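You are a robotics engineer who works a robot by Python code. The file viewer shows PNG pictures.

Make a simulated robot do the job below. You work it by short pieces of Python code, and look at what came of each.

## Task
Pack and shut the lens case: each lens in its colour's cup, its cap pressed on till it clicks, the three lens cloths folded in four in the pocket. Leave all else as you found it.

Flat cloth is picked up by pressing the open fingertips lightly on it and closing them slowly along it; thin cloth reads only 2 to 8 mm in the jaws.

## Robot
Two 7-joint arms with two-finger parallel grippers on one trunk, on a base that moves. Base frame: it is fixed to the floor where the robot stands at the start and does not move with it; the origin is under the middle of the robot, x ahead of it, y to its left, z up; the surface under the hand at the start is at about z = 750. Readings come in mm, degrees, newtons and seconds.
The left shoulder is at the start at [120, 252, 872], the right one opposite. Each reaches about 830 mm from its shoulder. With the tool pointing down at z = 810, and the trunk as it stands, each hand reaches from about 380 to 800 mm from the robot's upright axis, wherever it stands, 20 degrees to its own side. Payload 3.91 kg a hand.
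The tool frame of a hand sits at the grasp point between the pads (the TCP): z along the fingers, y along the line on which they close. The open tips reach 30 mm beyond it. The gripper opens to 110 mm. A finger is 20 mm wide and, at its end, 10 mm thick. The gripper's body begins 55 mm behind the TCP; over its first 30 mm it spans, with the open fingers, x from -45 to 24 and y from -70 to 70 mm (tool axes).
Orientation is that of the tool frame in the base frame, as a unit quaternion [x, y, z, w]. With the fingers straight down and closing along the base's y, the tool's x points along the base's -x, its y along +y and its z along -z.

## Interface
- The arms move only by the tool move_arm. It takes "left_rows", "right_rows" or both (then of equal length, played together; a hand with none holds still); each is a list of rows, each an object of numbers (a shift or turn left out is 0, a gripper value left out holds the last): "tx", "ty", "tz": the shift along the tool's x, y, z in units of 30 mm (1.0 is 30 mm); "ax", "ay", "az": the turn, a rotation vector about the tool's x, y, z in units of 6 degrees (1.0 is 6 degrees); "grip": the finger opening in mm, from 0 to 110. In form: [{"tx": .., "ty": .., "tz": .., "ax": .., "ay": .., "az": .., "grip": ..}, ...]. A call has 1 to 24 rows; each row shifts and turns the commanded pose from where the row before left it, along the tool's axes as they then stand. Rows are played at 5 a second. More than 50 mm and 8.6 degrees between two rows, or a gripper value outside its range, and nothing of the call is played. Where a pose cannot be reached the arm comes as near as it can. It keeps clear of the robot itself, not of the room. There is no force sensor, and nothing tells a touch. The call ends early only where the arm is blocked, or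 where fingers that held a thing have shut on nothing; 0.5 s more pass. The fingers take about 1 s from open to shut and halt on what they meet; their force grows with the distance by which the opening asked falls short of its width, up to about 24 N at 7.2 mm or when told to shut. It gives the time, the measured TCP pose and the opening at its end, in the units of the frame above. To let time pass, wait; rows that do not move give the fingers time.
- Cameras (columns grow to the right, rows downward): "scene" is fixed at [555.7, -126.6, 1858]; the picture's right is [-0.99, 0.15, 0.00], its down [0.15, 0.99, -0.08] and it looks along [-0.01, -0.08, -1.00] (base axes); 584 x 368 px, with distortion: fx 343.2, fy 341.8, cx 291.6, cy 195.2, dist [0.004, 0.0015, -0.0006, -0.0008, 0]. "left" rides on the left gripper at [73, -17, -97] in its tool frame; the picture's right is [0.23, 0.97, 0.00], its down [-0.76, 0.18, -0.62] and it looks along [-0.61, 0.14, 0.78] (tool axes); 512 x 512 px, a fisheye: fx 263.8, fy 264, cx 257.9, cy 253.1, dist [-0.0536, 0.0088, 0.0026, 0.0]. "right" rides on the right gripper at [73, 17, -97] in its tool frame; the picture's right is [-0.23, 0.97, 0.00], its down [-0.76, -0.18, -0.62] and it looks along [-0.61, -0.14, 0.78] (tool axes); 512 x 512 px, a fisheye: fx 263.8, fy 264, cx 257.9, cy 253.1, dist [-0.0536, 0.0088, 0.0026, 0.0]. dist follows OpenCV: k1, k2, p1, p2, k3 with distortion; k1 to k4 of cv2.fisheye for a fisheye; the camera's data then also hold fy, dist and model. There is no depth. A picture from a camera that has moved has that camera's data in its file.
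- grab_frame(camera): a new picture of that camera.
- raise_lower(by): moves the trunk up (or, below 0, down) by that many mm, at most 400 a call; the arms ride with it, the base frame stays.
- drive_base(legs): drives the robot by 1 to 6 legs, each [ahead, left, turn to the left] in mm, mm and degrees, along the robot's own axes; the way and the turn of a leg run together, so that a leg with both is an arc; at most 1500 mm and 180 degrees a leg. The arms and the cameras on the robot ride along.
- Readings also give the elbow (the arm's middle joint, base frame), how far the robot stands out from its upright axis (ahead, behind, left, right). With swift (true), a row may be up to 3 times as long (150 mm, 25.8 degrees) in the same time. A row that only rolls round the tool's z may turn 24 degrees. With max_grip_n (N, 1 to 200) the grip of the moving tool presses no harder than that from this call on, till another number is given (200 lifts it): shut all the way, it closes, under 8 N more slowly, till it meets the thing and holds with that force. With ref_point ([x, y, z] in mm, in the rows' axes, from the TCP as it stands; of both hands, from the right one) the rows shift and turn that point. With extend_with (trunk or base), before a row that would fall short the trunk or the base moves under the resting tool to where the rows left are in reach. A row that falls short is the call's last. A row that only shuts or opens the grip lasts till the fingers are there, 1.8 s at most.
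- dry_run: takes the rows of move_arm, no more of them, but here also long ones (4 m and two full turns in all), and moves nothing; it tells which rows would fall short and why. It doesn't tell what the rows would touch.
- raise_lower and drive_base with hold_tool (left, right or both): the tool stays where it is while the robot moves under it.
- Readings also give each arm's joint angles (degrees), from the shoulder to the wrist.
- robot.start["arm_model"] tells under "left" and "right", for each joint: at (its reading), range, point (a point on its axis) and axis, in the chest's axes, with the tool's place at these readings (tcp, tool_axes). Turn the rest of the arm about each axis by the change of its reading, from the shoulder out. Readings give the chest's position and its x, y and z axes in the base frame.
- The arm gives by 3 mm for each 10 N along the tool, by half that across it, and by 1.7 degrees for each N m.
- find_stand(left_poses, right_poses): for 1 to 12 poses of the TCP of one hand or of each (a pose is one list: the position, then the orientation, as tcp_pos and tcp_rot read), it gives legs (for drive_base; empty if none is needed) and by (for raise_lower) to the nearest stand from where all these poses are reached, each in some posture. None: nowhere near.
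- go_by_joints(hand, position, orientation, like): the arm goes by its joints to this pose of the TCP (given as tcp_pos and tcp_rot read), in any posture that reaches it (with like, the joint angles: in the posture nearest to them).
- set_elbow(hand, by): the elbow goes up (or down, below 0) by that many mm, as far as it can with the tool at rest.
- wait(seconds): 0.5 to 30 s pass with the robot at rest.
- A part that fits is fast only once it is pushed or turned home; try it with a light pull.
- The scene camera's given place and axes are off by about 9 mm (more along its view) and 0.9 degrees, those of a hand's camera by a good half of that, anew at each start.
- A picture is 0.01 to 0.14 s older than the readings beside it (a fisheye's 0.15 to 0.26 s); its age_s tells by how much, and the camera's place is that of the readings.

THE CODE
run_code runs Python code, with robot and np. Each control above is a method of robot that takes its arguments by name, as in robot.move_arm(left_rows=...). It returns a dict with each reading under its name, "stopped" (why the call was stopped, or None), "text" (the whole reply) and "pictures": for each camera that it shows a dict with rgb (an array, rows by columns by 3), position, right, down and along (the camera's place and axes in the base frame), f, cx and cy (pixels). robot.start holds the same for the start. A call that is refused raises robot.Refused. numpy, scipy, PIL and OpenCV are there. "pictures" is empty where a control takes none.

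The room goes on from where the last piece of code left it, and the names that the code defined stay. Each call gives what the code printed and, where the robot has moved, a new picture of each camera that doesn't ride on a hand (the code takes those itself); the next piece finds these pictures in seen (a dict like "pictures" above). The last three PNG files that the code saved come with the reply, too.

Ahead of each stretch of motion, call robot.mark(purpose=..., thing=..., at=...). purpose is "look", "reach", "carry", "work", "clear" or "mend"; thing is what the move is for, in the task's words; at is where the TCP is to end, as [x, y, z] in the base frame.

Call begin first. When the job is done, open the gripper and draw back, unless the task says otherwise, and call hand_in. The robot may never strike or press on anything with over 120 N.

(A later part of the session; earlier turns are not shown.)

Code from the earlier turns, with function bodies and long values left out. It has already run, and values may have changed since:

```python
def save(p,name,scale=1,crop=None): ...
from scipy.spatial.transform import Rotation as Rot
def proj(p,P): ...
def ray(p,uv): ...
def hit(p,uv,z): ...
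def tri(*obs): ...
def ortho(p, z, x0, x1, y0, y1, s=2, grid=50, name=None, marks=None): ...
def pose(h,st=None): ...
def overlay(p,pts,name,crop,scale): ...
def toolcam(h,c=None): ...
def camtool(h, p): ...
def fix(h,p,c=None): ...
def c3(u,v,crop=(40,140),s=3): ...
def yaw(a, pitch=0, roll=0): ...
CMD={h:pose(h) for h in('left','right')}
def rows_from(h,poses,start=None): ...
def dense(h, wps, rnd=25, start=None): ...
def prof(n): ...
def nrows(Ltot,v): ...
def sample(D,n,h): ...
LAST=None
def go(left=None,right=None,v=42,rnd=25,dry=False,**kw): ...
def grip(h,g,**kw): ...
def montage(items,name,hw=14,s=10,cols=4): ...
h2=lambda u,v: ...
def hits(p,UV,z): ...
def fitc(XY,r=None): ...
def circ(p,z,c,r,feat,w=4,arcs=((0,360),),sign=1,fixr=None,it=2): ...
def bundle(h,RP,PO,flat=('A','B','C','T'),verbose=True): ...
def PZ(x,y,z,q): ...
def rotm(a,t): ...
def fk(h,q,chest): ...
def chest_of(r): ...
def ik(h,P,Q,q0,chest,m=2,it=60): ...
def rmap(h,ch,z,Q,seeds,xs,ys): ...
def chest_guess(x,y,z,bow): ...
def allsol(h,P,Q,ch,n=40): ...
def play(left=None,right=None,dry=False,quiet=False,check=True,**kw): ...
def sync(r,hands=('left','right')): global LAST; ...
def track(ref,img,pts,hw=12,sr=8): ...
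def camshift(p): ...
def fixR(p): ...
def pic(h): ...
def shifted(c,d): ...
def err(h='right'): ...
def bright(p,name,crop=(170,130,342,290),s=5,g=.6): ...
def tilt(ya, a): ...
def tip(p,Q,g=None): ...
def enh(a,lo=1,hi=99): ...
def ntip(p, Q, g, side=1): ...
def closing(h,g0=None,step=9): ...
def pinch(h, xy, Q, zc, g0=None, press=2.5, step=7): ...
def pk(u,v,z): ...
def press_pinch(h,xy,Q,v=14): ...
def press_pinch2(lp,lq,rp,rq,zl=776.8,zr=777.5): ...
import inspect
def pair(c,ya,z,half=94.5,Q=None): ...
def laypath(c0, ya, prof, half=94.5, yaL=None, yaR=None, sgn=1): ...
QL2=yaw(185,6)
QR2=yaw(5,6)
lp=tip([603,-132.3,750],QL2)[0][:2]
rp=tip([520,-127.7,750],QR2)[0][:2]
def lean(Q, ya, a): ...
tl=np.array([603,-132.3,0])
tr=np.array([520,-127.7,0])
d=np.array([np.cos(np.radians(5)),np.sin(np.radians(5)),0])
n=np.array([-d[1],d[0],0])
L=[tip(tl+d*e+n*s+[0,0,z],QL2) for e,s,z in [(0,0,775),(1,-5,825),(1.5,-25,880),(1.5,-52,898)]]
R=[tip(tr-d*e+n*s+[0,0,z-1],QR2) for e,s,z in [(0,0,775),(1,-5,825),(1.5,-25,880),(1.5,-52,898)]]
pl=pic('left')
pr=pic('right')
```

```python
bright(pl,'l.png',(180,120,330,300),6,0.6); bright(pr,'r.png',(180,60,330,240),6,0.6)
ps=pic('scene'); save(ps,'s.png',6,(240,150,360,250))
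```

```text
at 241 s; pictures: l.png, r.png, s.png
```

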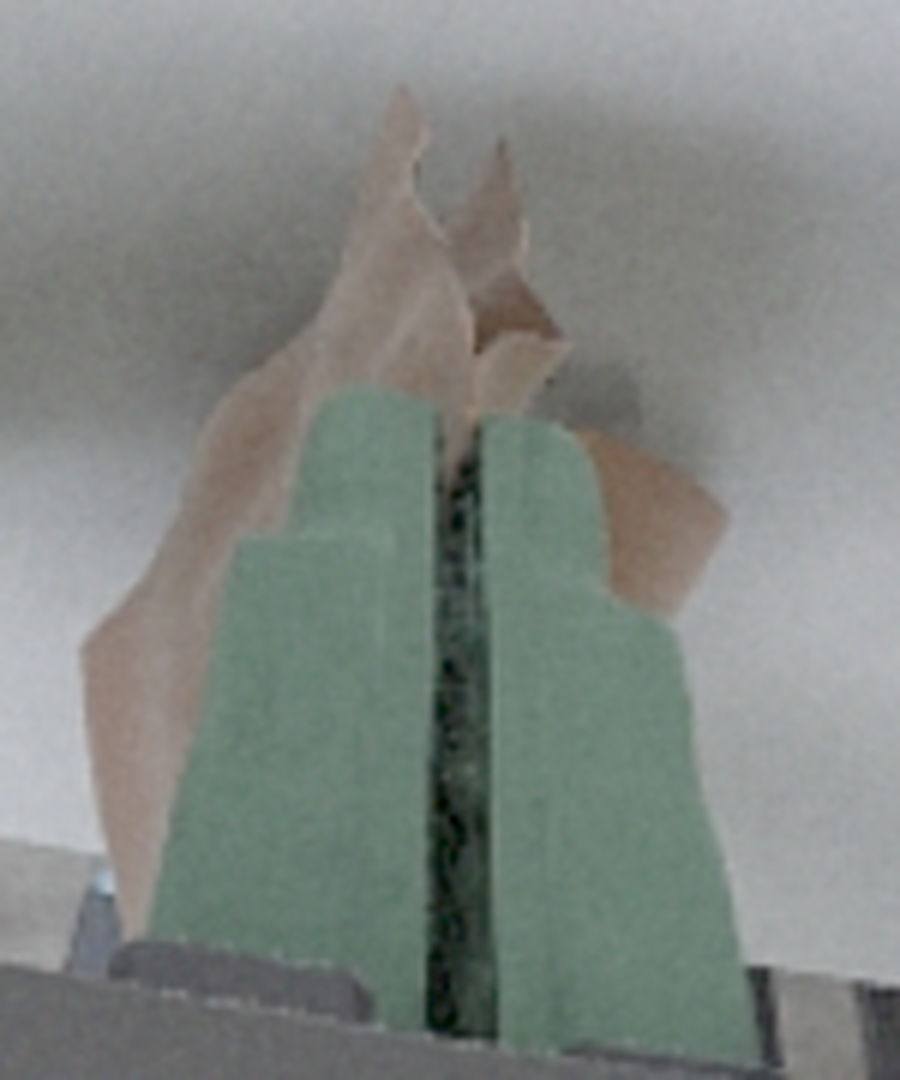

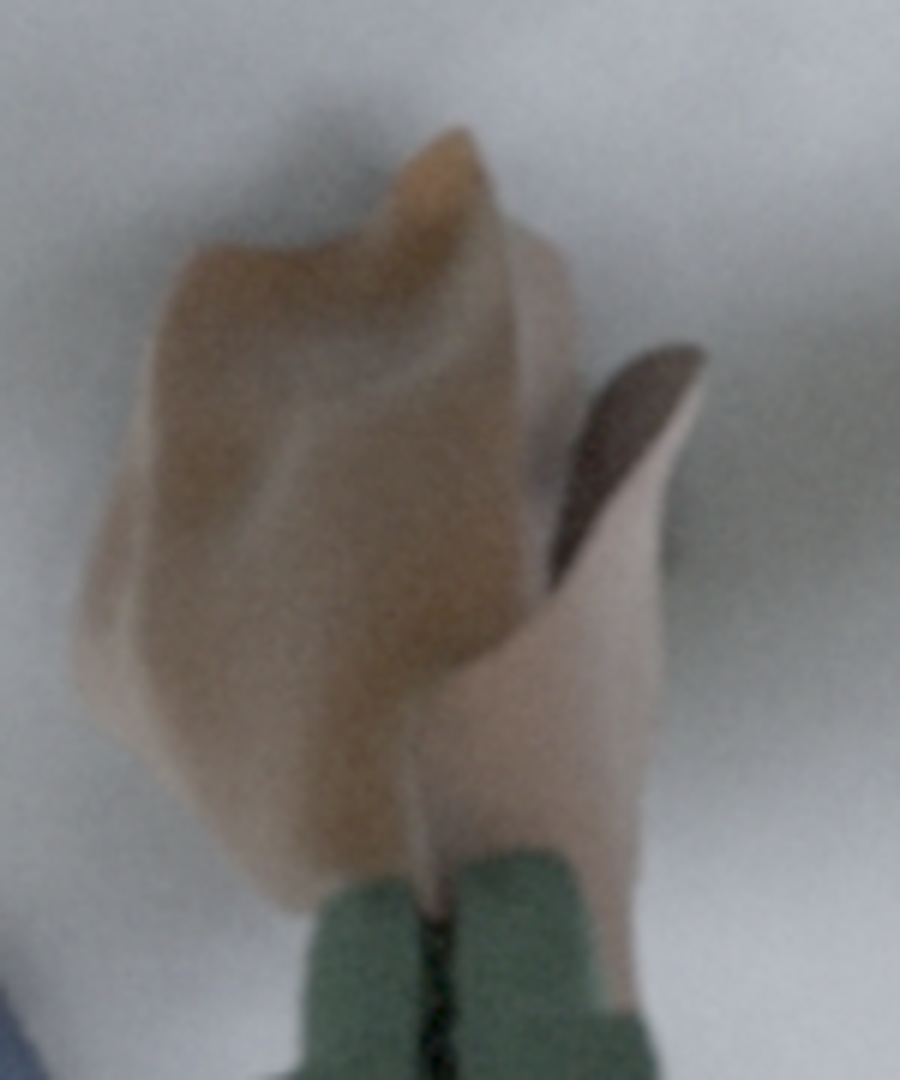

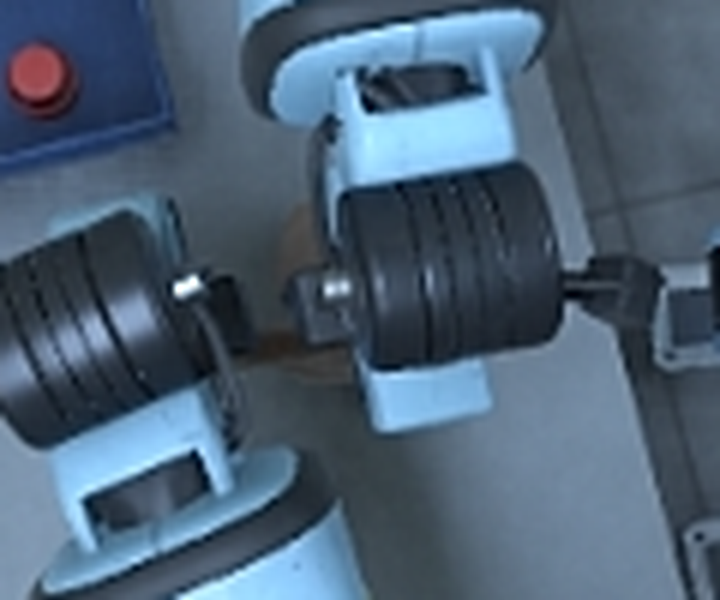

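```python
tl=CMD['left'][0]+CMD['left'][1].apply([0,0,30.]); tr=CMD['right'][0]+CMD['right'][1].apply([0,0,30.]); print(tl,tr)
steps=[(25,4,-14),(70,14,-62),(115,26,-100)]
L=[tip(tl+np.array(s),QL2) for s in steps]; R=[tip(tr+np.array(s),QR2) for s in steps]
robot.mark(purpose='mend',thing='brown lens cloth: draw it out on the table',at=[float(x) for x in R[-1][0]])
r=go(left=L,right=R,v=24,rnd=20)
pl=pic('left'); pr=pic('right'); bright(pl,'l.png',(0,0,512,400),2,0.7); bright(pr,'r.png',(0,0,512,400),2,0.7)
ortho(pr,752,420,700,-300,0,3,25,'o.png');
```

```text
[ 609.02639067 -183.97139069  898.        ] [ 523.03780658 -179.63285791  897.        ]
Traceback (most recent call last):
  File "code102", line 5, in <module>
    r=go(left=L,right=R,v=24,rnd=20)
  File "code5", line 72, in go
    return play(**{h:sample(D,n,h) for h,D in Ds.items()},dry=dry,**kw)
  File "code16", line 13, in play
    if 'short' in t or 'every row' not in t: raise RuntimeError('DRY: '+t)
                                             ^^^^^^^^^^^^^^^^^^^^^^^^^^^^^
RuntimeError: DRY: left hand would fall short: row 8, 9 (row 8: the arm would meet the robot's body; short by 14.0 mm and 0.0 degrees; the last pose is in reach with the trunk moved by -50.0 mm; with extend_with the robot looks for a place from which the rows are in reach)
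right hand would fall short: row 8, 9 (row 8: the arm would meet the other arm; short by 7.0 mm and 0.0 degrees; the last pose is in reach with the trunk moved by -250.0 mm; with extend_with the robot looks for a place from which the rows are in reach)
at 241 s; pictures: scene
```

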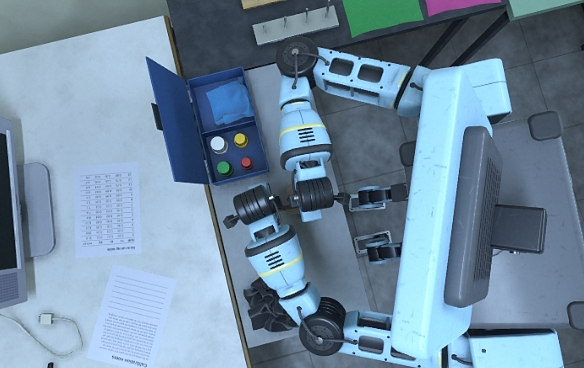

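```python
def pairQ(c,ya,z,half,pit=6):
    l,r=pair(c,ya,z,half); return tip(l,yaw(ya+182,pit)),tip(r-[0,0,1],yaw(ya+2,pit))
c0=(tl+tr)/2; half=np.linalg.norm((tl-tr)[:2])/2; ya0=np.degrees(np.arctan2(*(tl-tr)[[1,0]])); print(c0,half,ya0)
W=[pairQ(c0[:2]+np.array(s[:2]),ya0+s[3],898+s[2],half) for s in [(24,10,-14,4),(64,38,-62,12),(102,70,-100,20)]]
L=[w[0] for w in W]; R=[w[1] for w in W]
robot.mark(purpose='mend',thing='brown lens cloth: draw it out on the table',at=[float(x) for x in R[-1][0]])
r=go(left=L,right=R,v=24,rnd=20)
pl=pic('left'); pr=pic('right'); bright(pl,'l.png',(0,0,512,400),2,0.7); bright(pr,'r.png',(0,0,512,400),2,0.7)
ortho(pr,752,420,700,-300,0,3,25,'o.png');
```

```text
[ 566.03209862 -181.8021243   897.5       ] 43.048982163199426 -2.888395086652823
left t=243.6 [711.5 -97.8 826.7] err [-0.6  0.3 -1.1] [-0.2  0.2 -0.3] grip 2.0 J [94.3, -2.7, -77.0, 50.6, -108.7, 89.1, 70.1]
right t=243.6 [ 624.7 -124.1  829.3] err [0.8 1.4 2.5] [ 0.1 -0.4  0. ] grip 2.0 J [95.0, 21.8, -88.6, 98.5, 65.2, -83.4, 58.4]
at 244 s; pictures: scene, l.png, r.png, o.png
```

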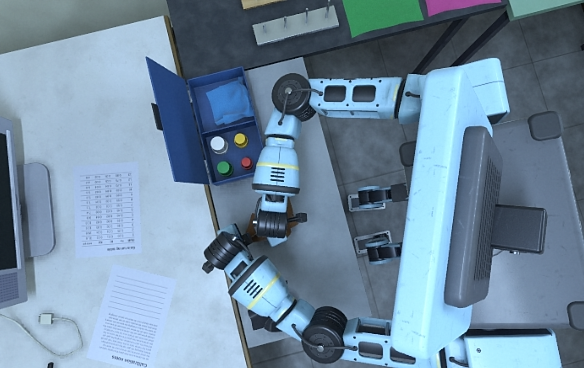

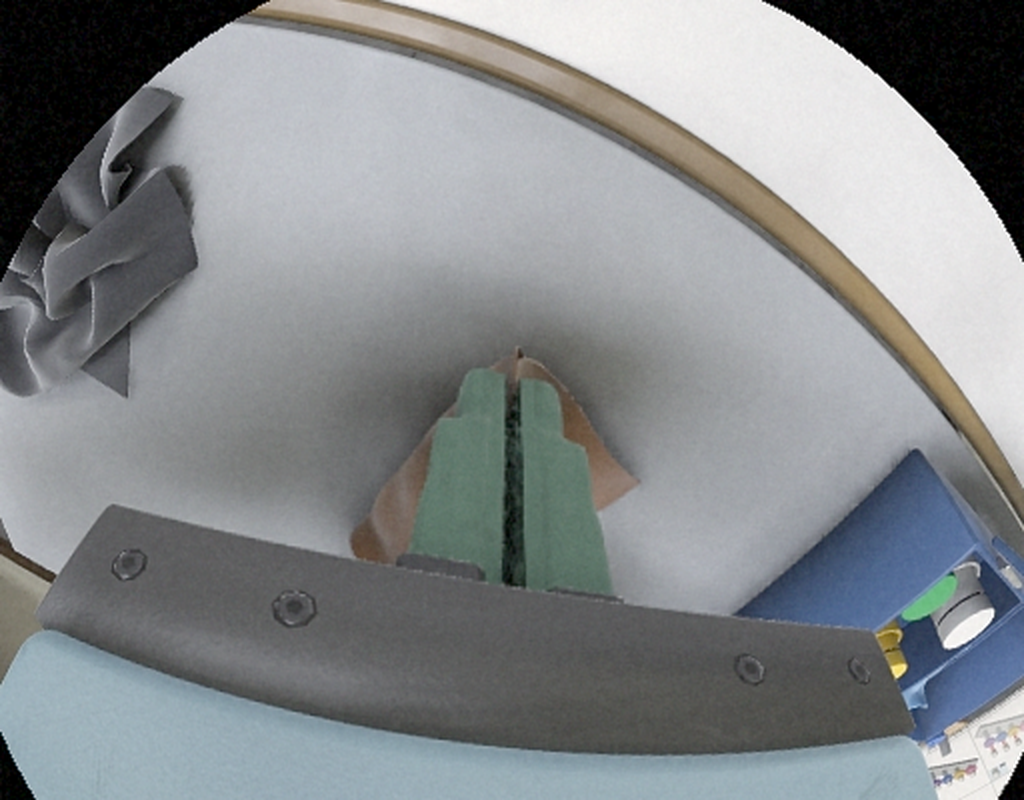

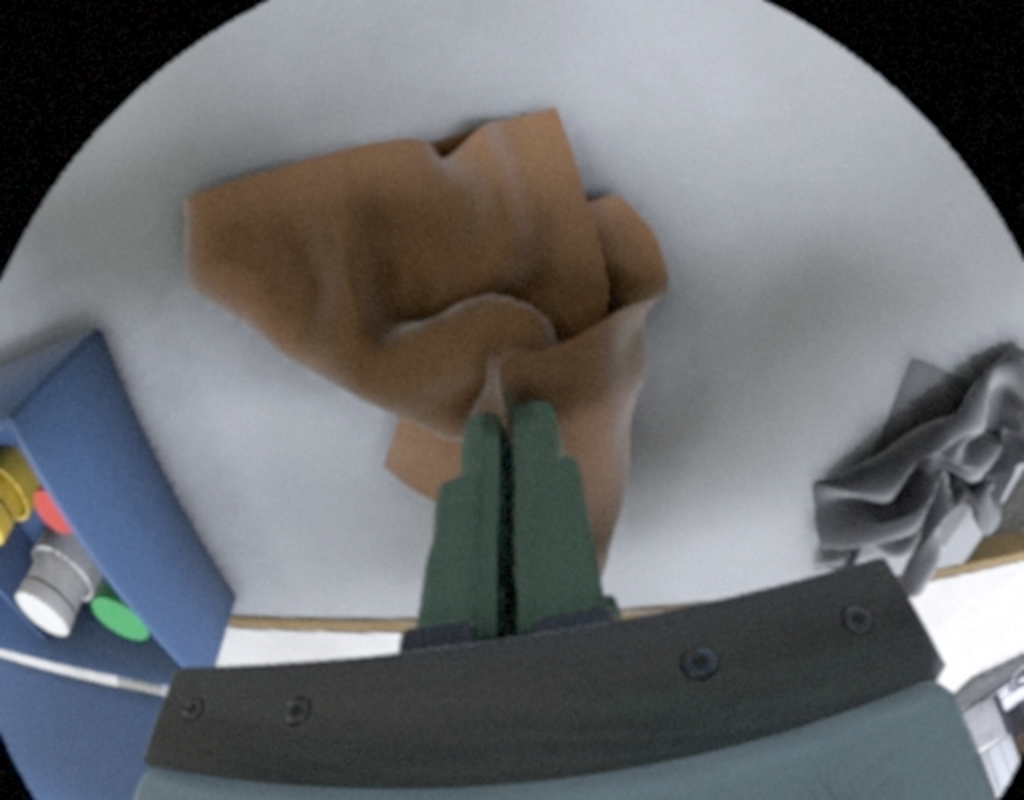

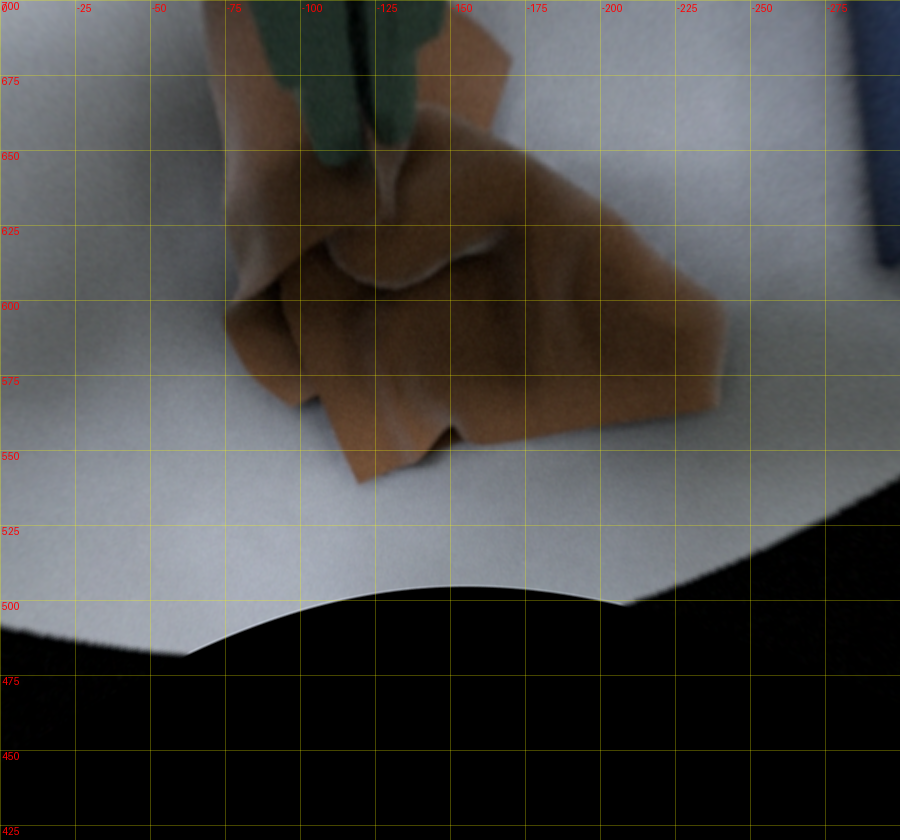

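```python
robot.mark(purpose='mend',thing='brown lens cloth: reach for its free near corner',at=[535,-140,880])
P,Q=CMD['right']
grip('right',26,quiet=True)
r=go(right=[(P+[-12,-4,28],Q,26),([560,-138,885],yaw(15,3),26),([535,-142,880],yaw(12,0),26)],v=36,rnd=15)
pl=pic('left'); pr=pic('right'); bright(pl,'l.png',(0,0,512,400),2,0.7); bright(pr,'r.png',(60,100,460,400),3,0.7)
ortho(pr,752,480,760,-300,0,3,25,'o.png');
```

```text
right t=245.5 [ 534.4 -142.2  882.4] err [-0.6 -0.2  2.4] [ 0.  -0.2  0.1] grip 26.0 J [96.9, 26.5, -85.5, 117.5, 73.6, -94.1, 77.6]
at 246 s; pictures: scene, l.png, r.png, o.png
```

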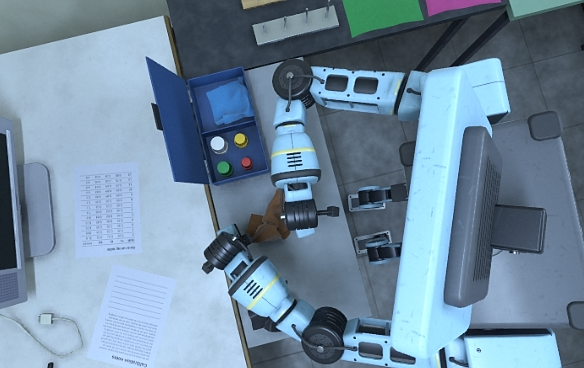

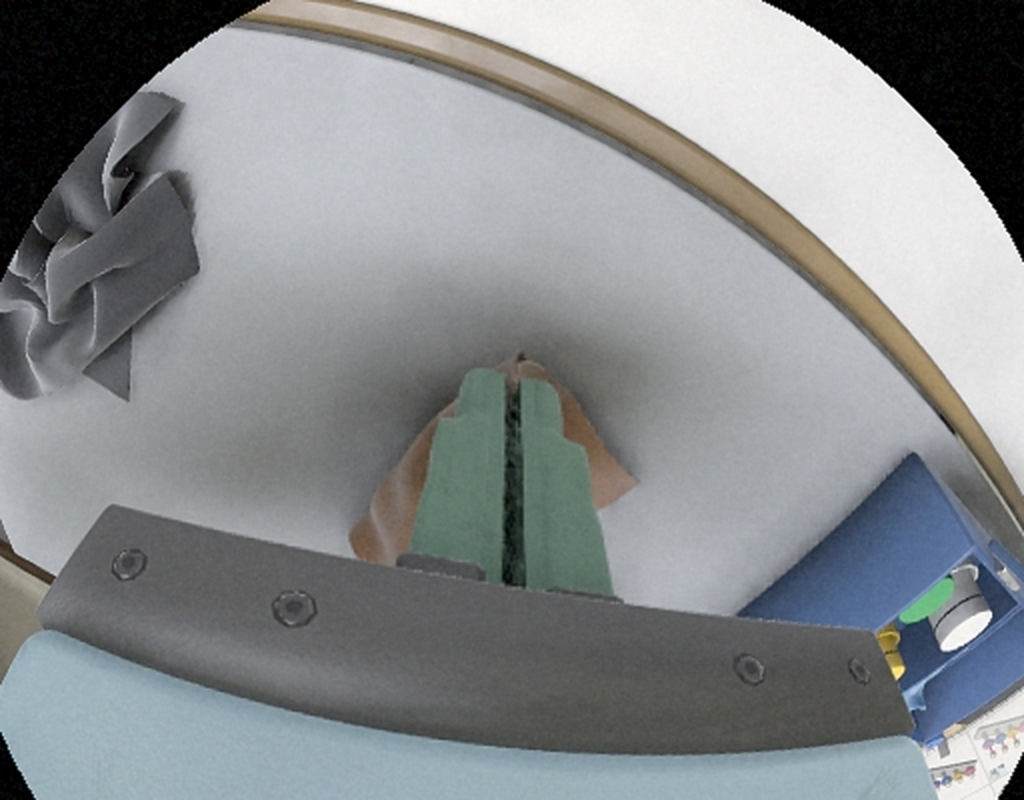

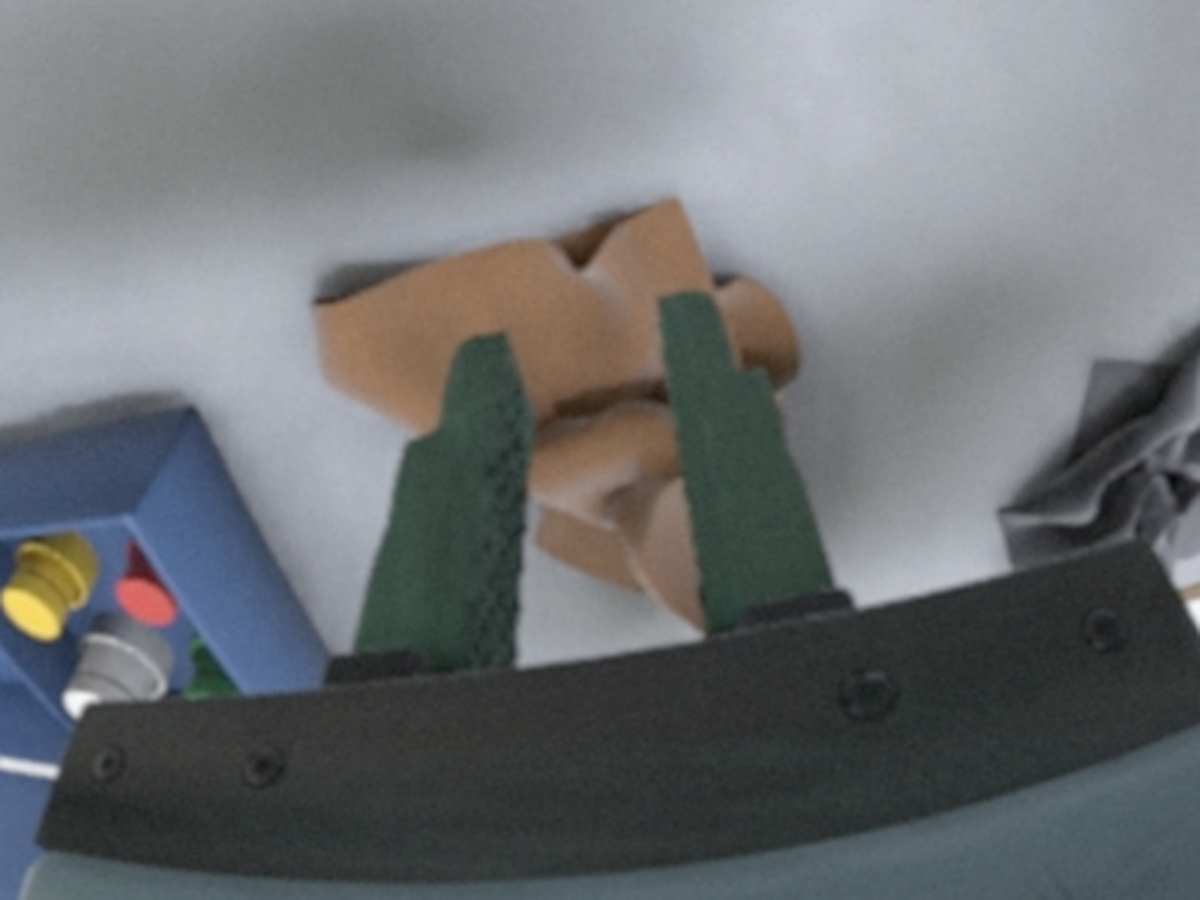

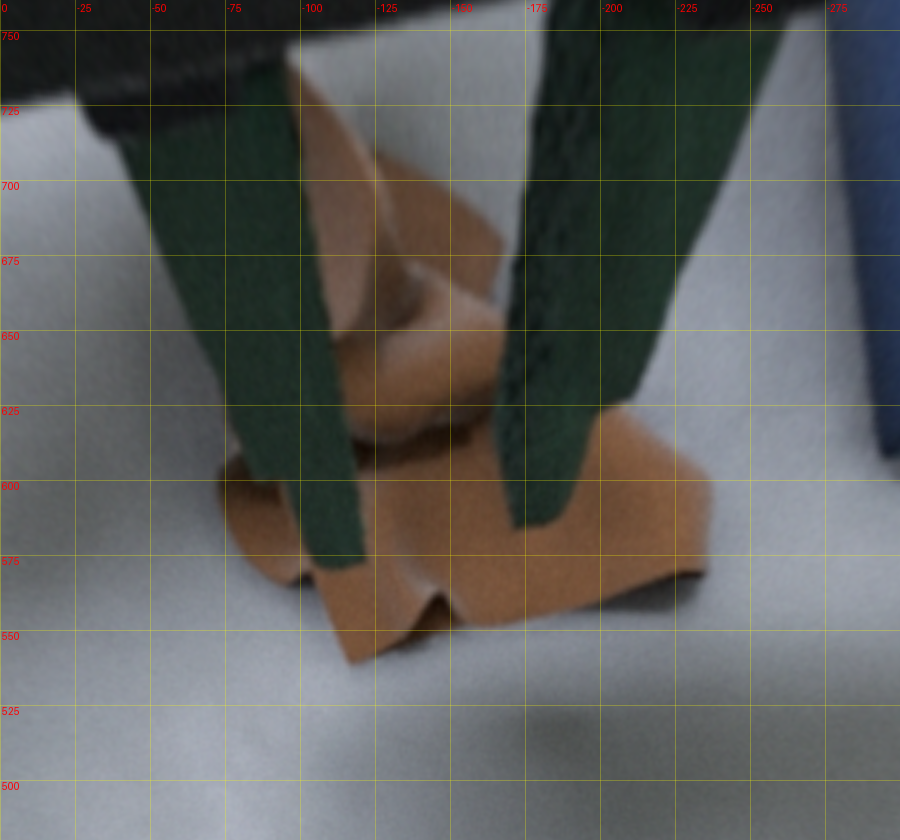

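```python
Q=yaw(12)
robot.mark(purpose='mend',thing='brown lens cloth: draw its near edge open',at=[522,30,780])
r=go(right=[([550,-118,815],Q,0),([552,-116,800],Q,0),([552,-116,777],Q,0)],v=18,rnd=6)
zc=LAST['right_tcp_pos'][2]
assert zc>778.5
r=go(right=[([532,-70,zc-3.0],Q,None),([520,-20,zc-3.0],yaw(16),None),([522,30,zc-3.0],yaw(20),None)],v=22,rnd=12)
pl=pic('left'); pr=pic('right'); bright(pr,'r.png',(0,50,512,400),2.4,0.7)
ortho(pr,752,430,760,-250,100,3,25,'o.png'); ortho(pic('scene'),752,430,760,-250,100,2,25,'o2.png');
```

```text
right t=247.6 [ 551.7 -115.8  782. ] err [-0.3  0.2  5. ] [-0.1 -0.2  0.1] grip 0.0 J [89.1, 20.6, -92.2, 103.6, 63.4, -85.0, 72.5]
right t=249.8 [521.9  29.6 782.6] err [-0.1 -0.4  3.6] [-0.3 -0.2 -0.3] grip 0.0 J [88.5, -3.8, -93.8, 85.8, 63.5, -86.7, 71.7]
at 250 s; pictures: scene, r.png, o.png, o2.png
```

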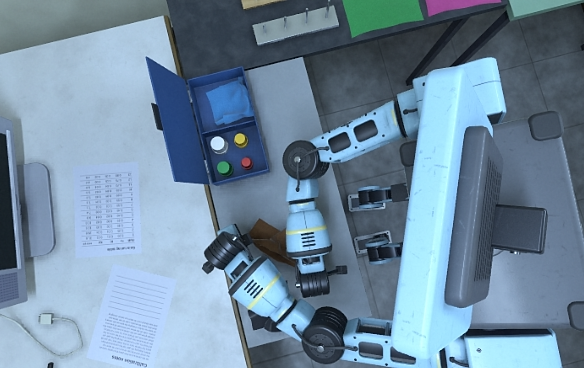

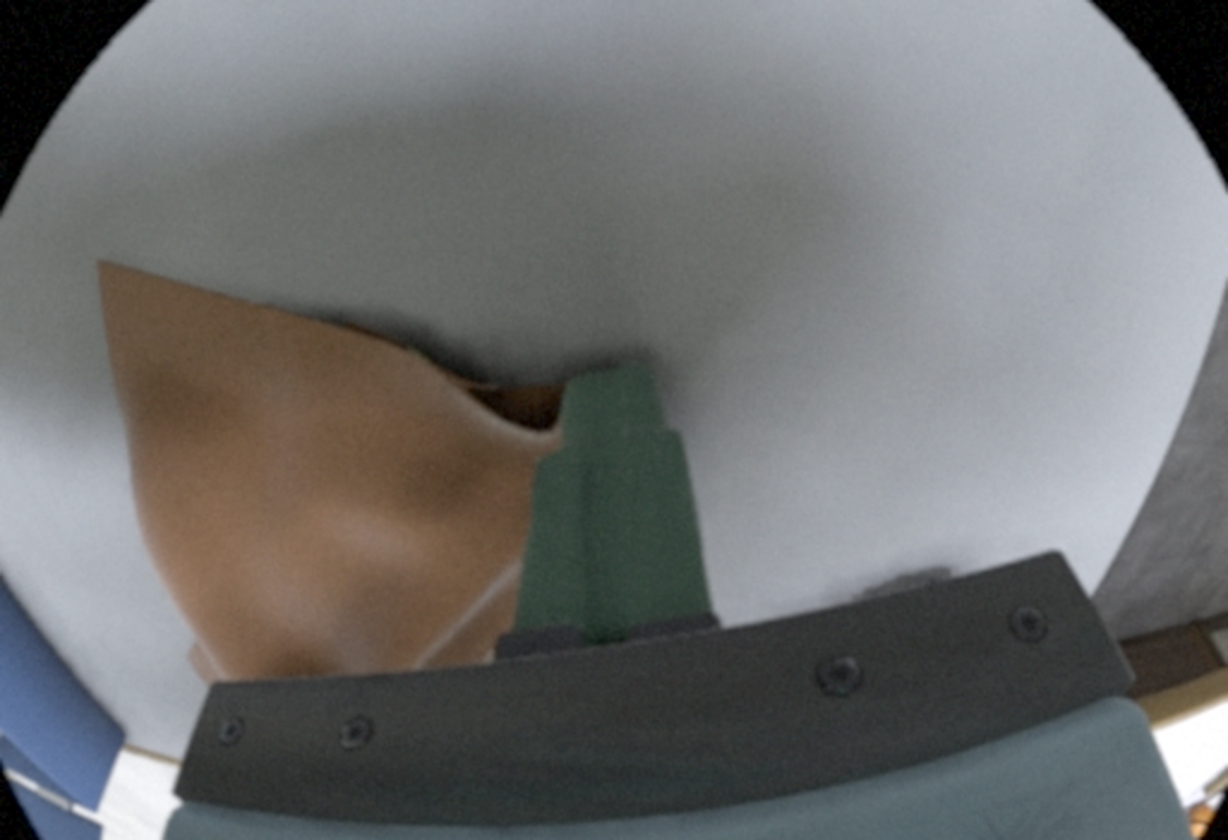

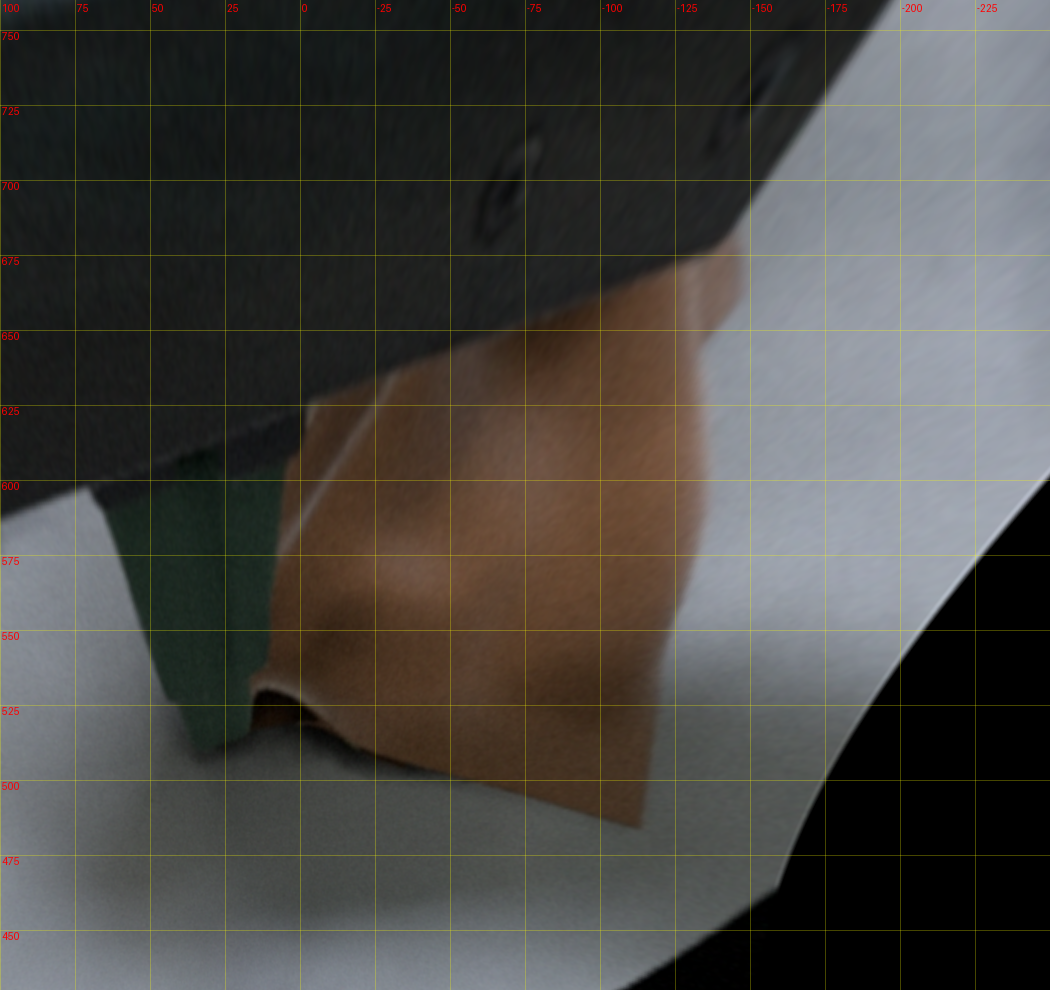

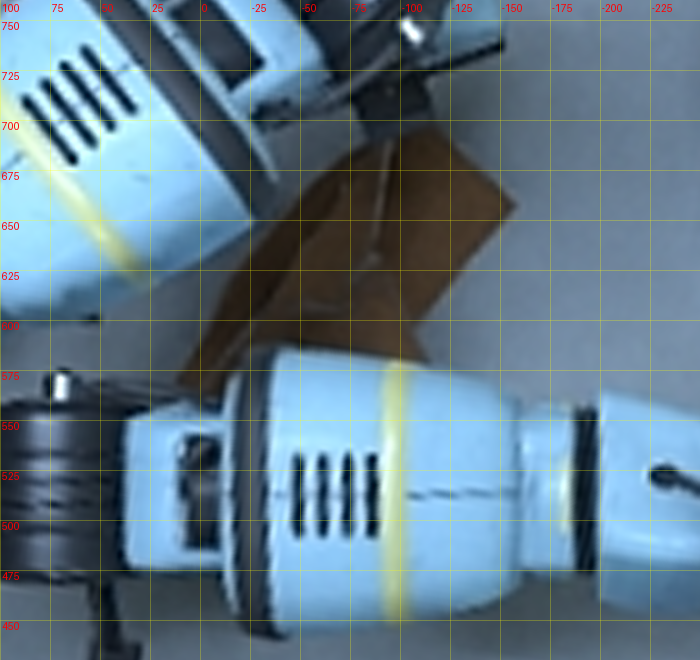

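```python
ims=[pic('right') for i in range(6)]
pr=dict(ims[0]); pr['rgb']=np.mean([i['rgb'].astype(float) for i in ims],0).astype(np.uint8)
bright(pr,'r.png',(20,130,280,340),5,0.55)
def avg(h,n=6):
    ims=[pic(h) for i in range(n)]; p=dict(ims[-1]); p['rgb']=np.mean([i['rgb'].astype(float) for i in ims],0).astype(np.uint8); return p
pl=avg('left',3); bright(pl,'l.png',(100,100,400,330),4,0.6)
```

```text
at 250 s; pictures: r.png, l.png
```

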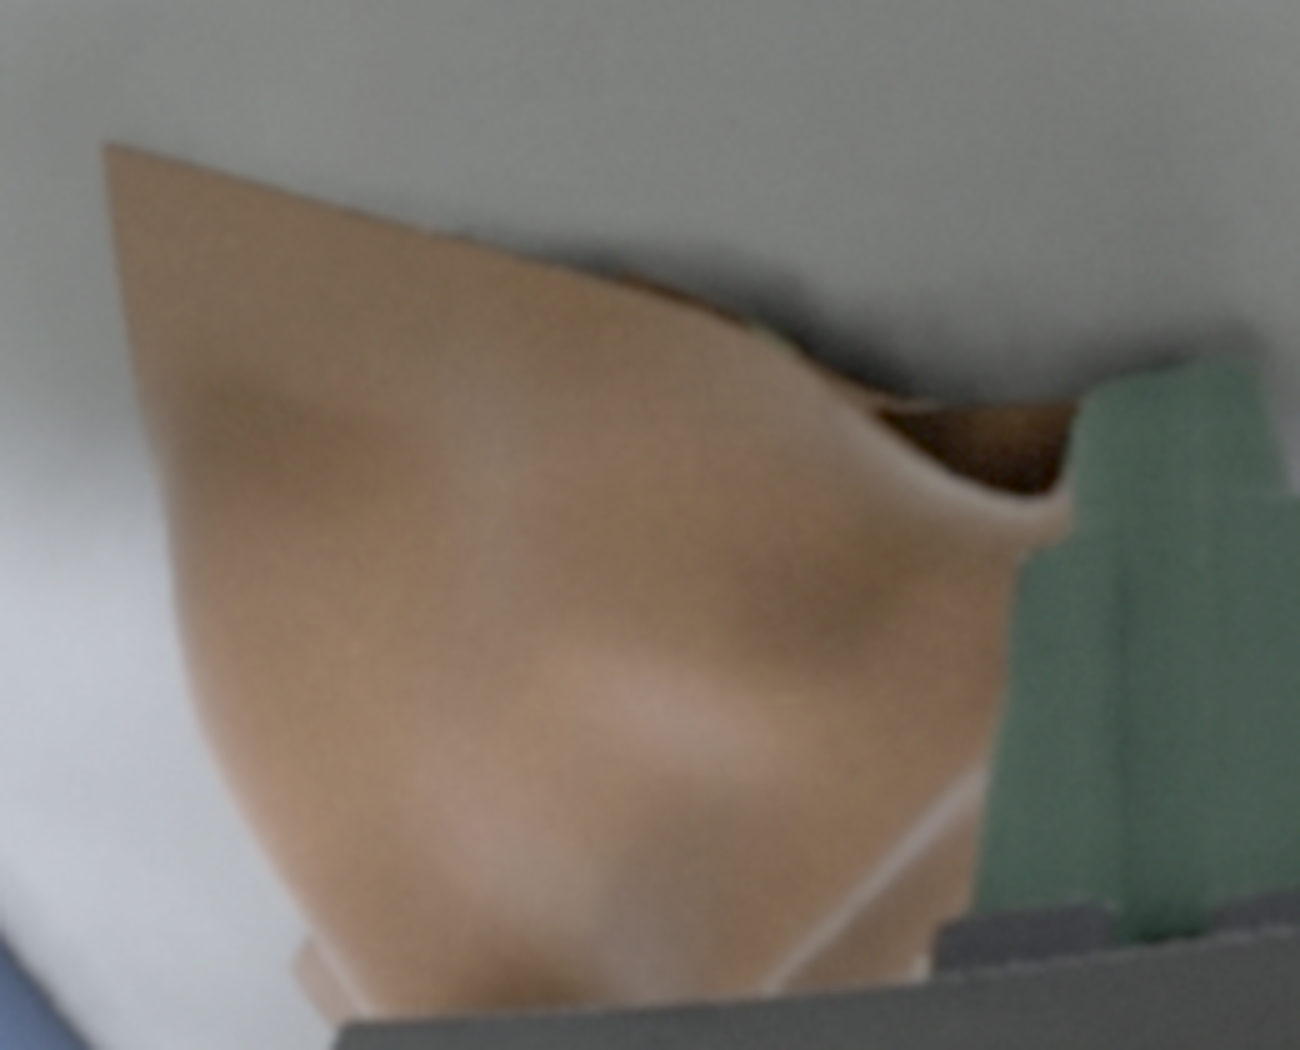

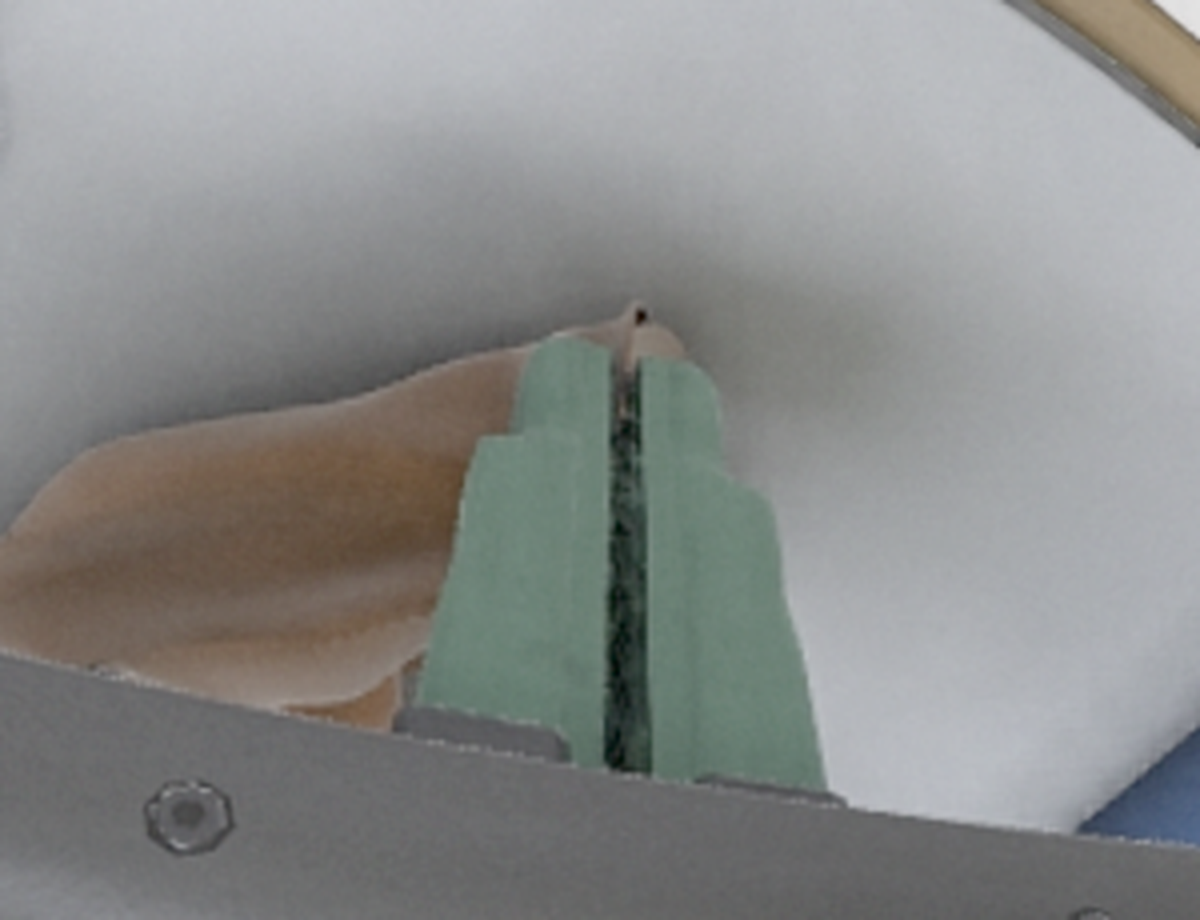

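```python
robot.mark(purpose='mend',thing='brown lens cloth: draw its near right corner out',at=[556,-240,780])
P,Q=CMD['right']
r=go(right=[(P+[0,0,14],Q,0),([505,10,822],yaw(14),0),([500,-80,818],yaw(0),0),([503,-100,800],yaw(-4),0),([503,-100,777],yaw(-4),0)],v=26,rnd=8)
zc=LAST['right_tcp_pos'][2]
assert zc>778.5
r=go(right=[([503,-150,zc-3.5],yaw(4),None),([522,-198,zc-3.5],yaw(14),None),([556,-240,zc-3.5],yaw(22),None)],v=22,rnd=14)
pr=avg('right',3); bright(pr,'r.png',(0,50,512,400),2.4,0.7)
ortho(pr,752,430,760,-300,50,3,25,'o.png'); ortho(pic('scene'),752,430,760,-300,50,2,25,'o2.png');
```

```text
right t=252.2 [ 502.9 -100.3  781.8] err [-0.1 -0.3  4.8] [-0.  -0.1 -0.2] grip 0.0 J [85.1, 19.0, -92.0, 110.2, 59.3, -89.0, 96.1]
right t=254.5 [ 555.1 -239.9  780.9] err [-0.9  0.1  2.6] [ 0.2  0.  -0.1] grip 0.0 J [90.5, 41.1, -93.8, 113.2, 64.9, -79.2, 53.2]
at 254 s; pictures: scene, r.png, o.png, o2.png
```

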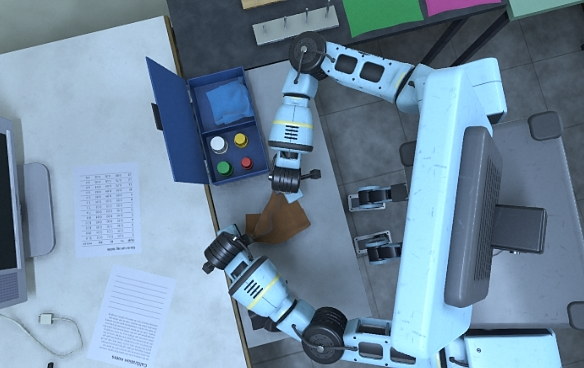

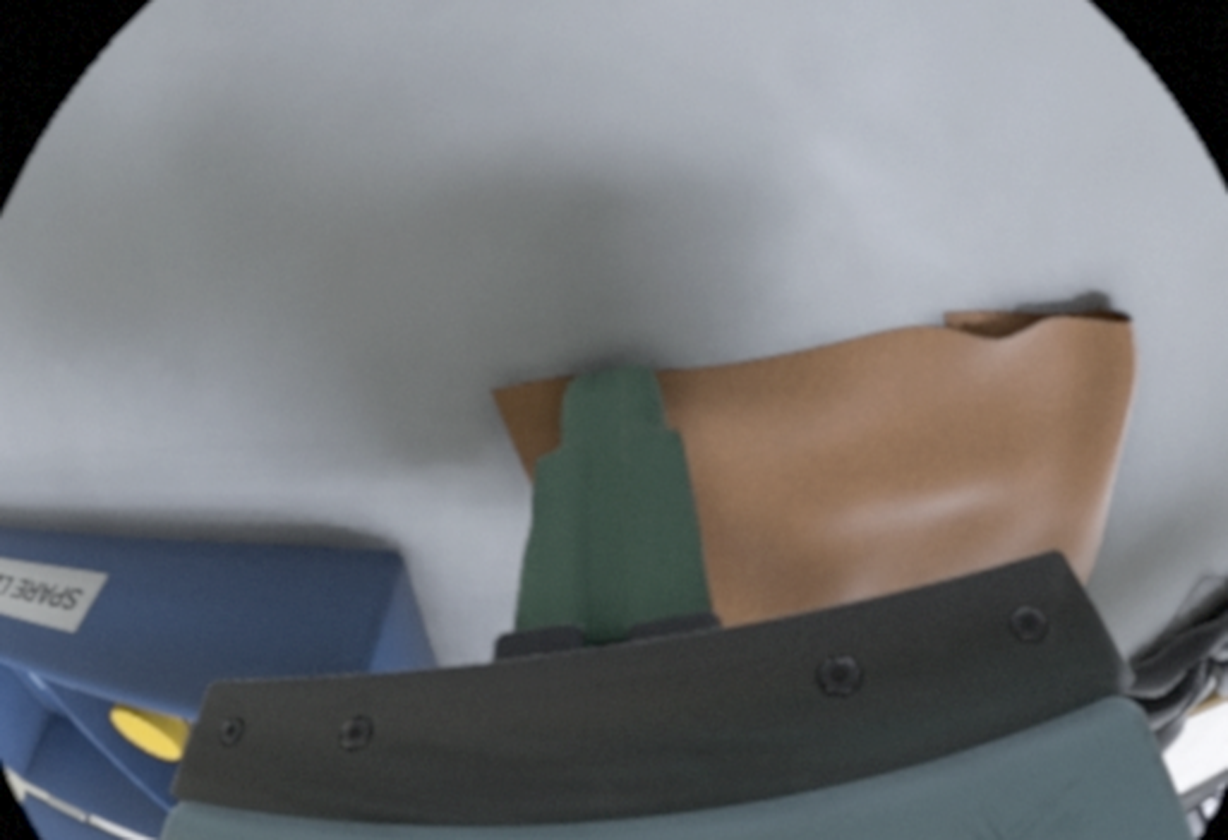

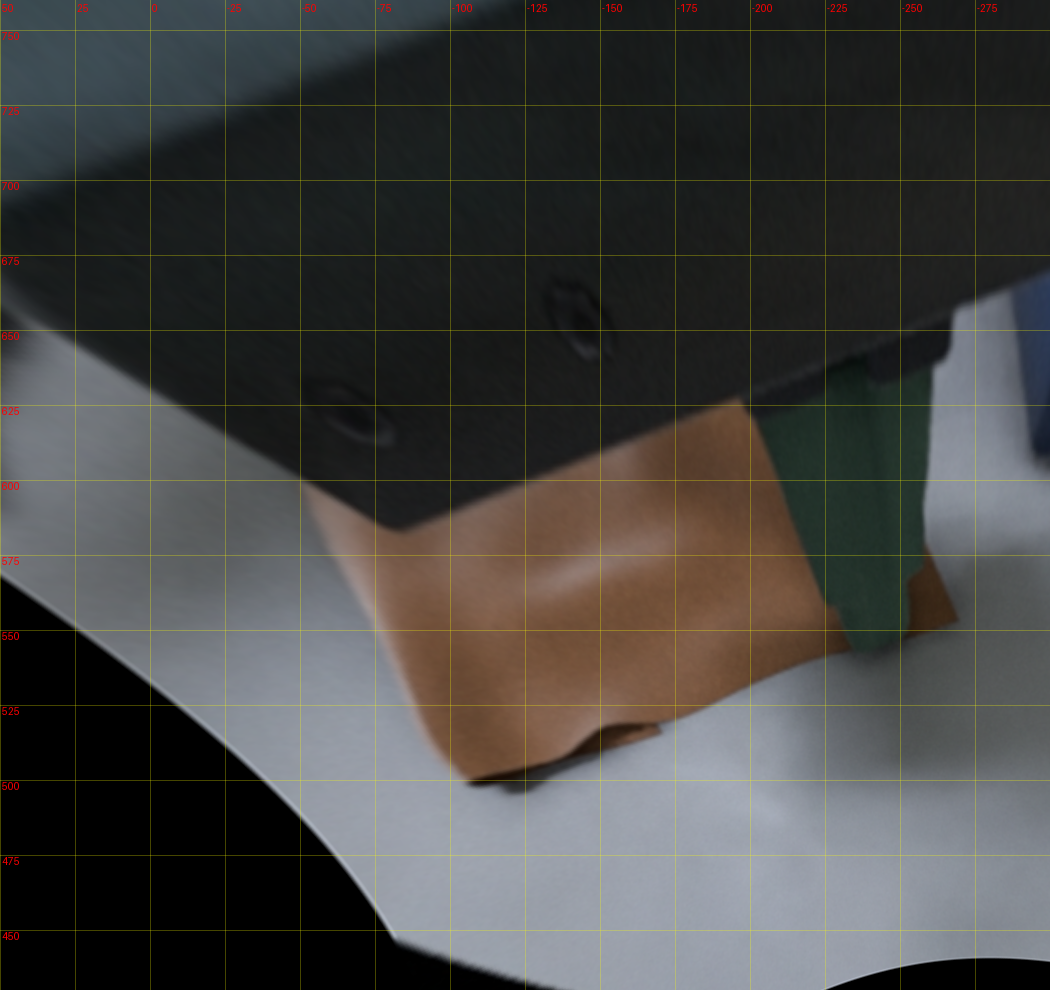

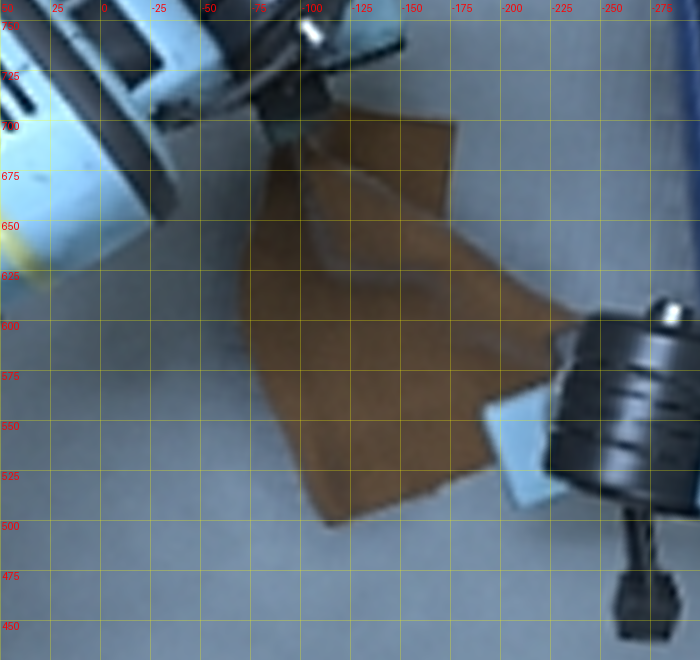

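```python
robot.mark(purpose='mend',thing='brown lens cloth: pinch the middle of its near edge',at=[534,-148,780])
P,Q=CMD['right']; Q=yaw(20,0,0.6)
r=go(right=[(P+[0,0,16],Q,0),([548,-215,822],Q,44),([534,-155,818],Q,44),([534,-148.5,803],Q,44),([534,-148.5,777],Q,44)],v=24,rnd=8)
zc=LAST['right_tcp_pos'][2]
assert zc>778.5
r=play(right=pinch('right',[534,-148.5],Q,zc,press=3.8))
pr=avg('right',3); bright(pr,'r.png',(0,50,512,400),2.4,0.7)
```

```text
right t=256.5 [ 533.9 -148.1  781.8] err [-0.1  0.4  4.8] [ 0.  -0.1  0.1] grip 44.0 J [90.2, 26.8, -94.9, 110.4, 63.6, -82.7, 66.1]
right t=263.7 [ 533.5 -147.9  782.2] err [-0.5  0.6  3.3] [-0.2 -0.1  0.1] grip 2.2 J [90.2, 26.8, -94.9, 110.5, 63.5, -82.9, 66.2]
at 264 s; pictures: scene, r.png
```

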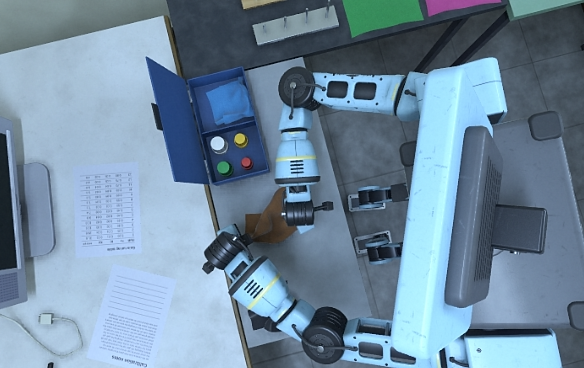

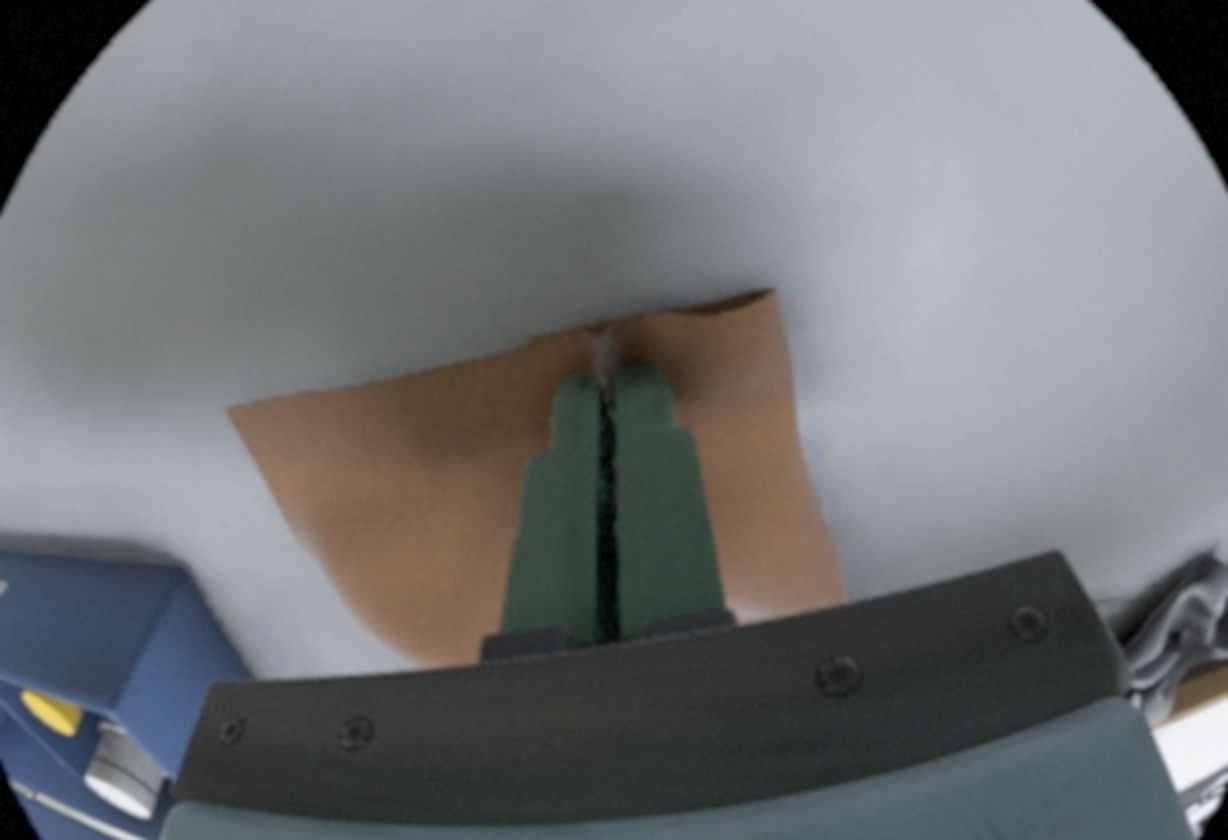

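```python
am=robot.start['arm_model']
for h in ('left','right'):
    j=am[h]; print(h,[x['range'] for x in (j['joints'] if isinstance(j,dict) and 'joints' in j else j)] if True else '')
print(LAST['text'][-700:])
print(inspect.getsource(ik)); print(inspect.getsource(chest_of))
```

```text
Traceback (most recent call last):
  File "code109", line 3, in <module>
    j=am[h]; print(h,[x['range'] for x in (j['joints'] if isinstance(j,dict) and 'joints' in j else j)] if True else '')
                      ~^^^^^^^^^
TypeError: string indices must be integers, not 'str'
at 264 s; pictures: none, as the robot has not moved
```

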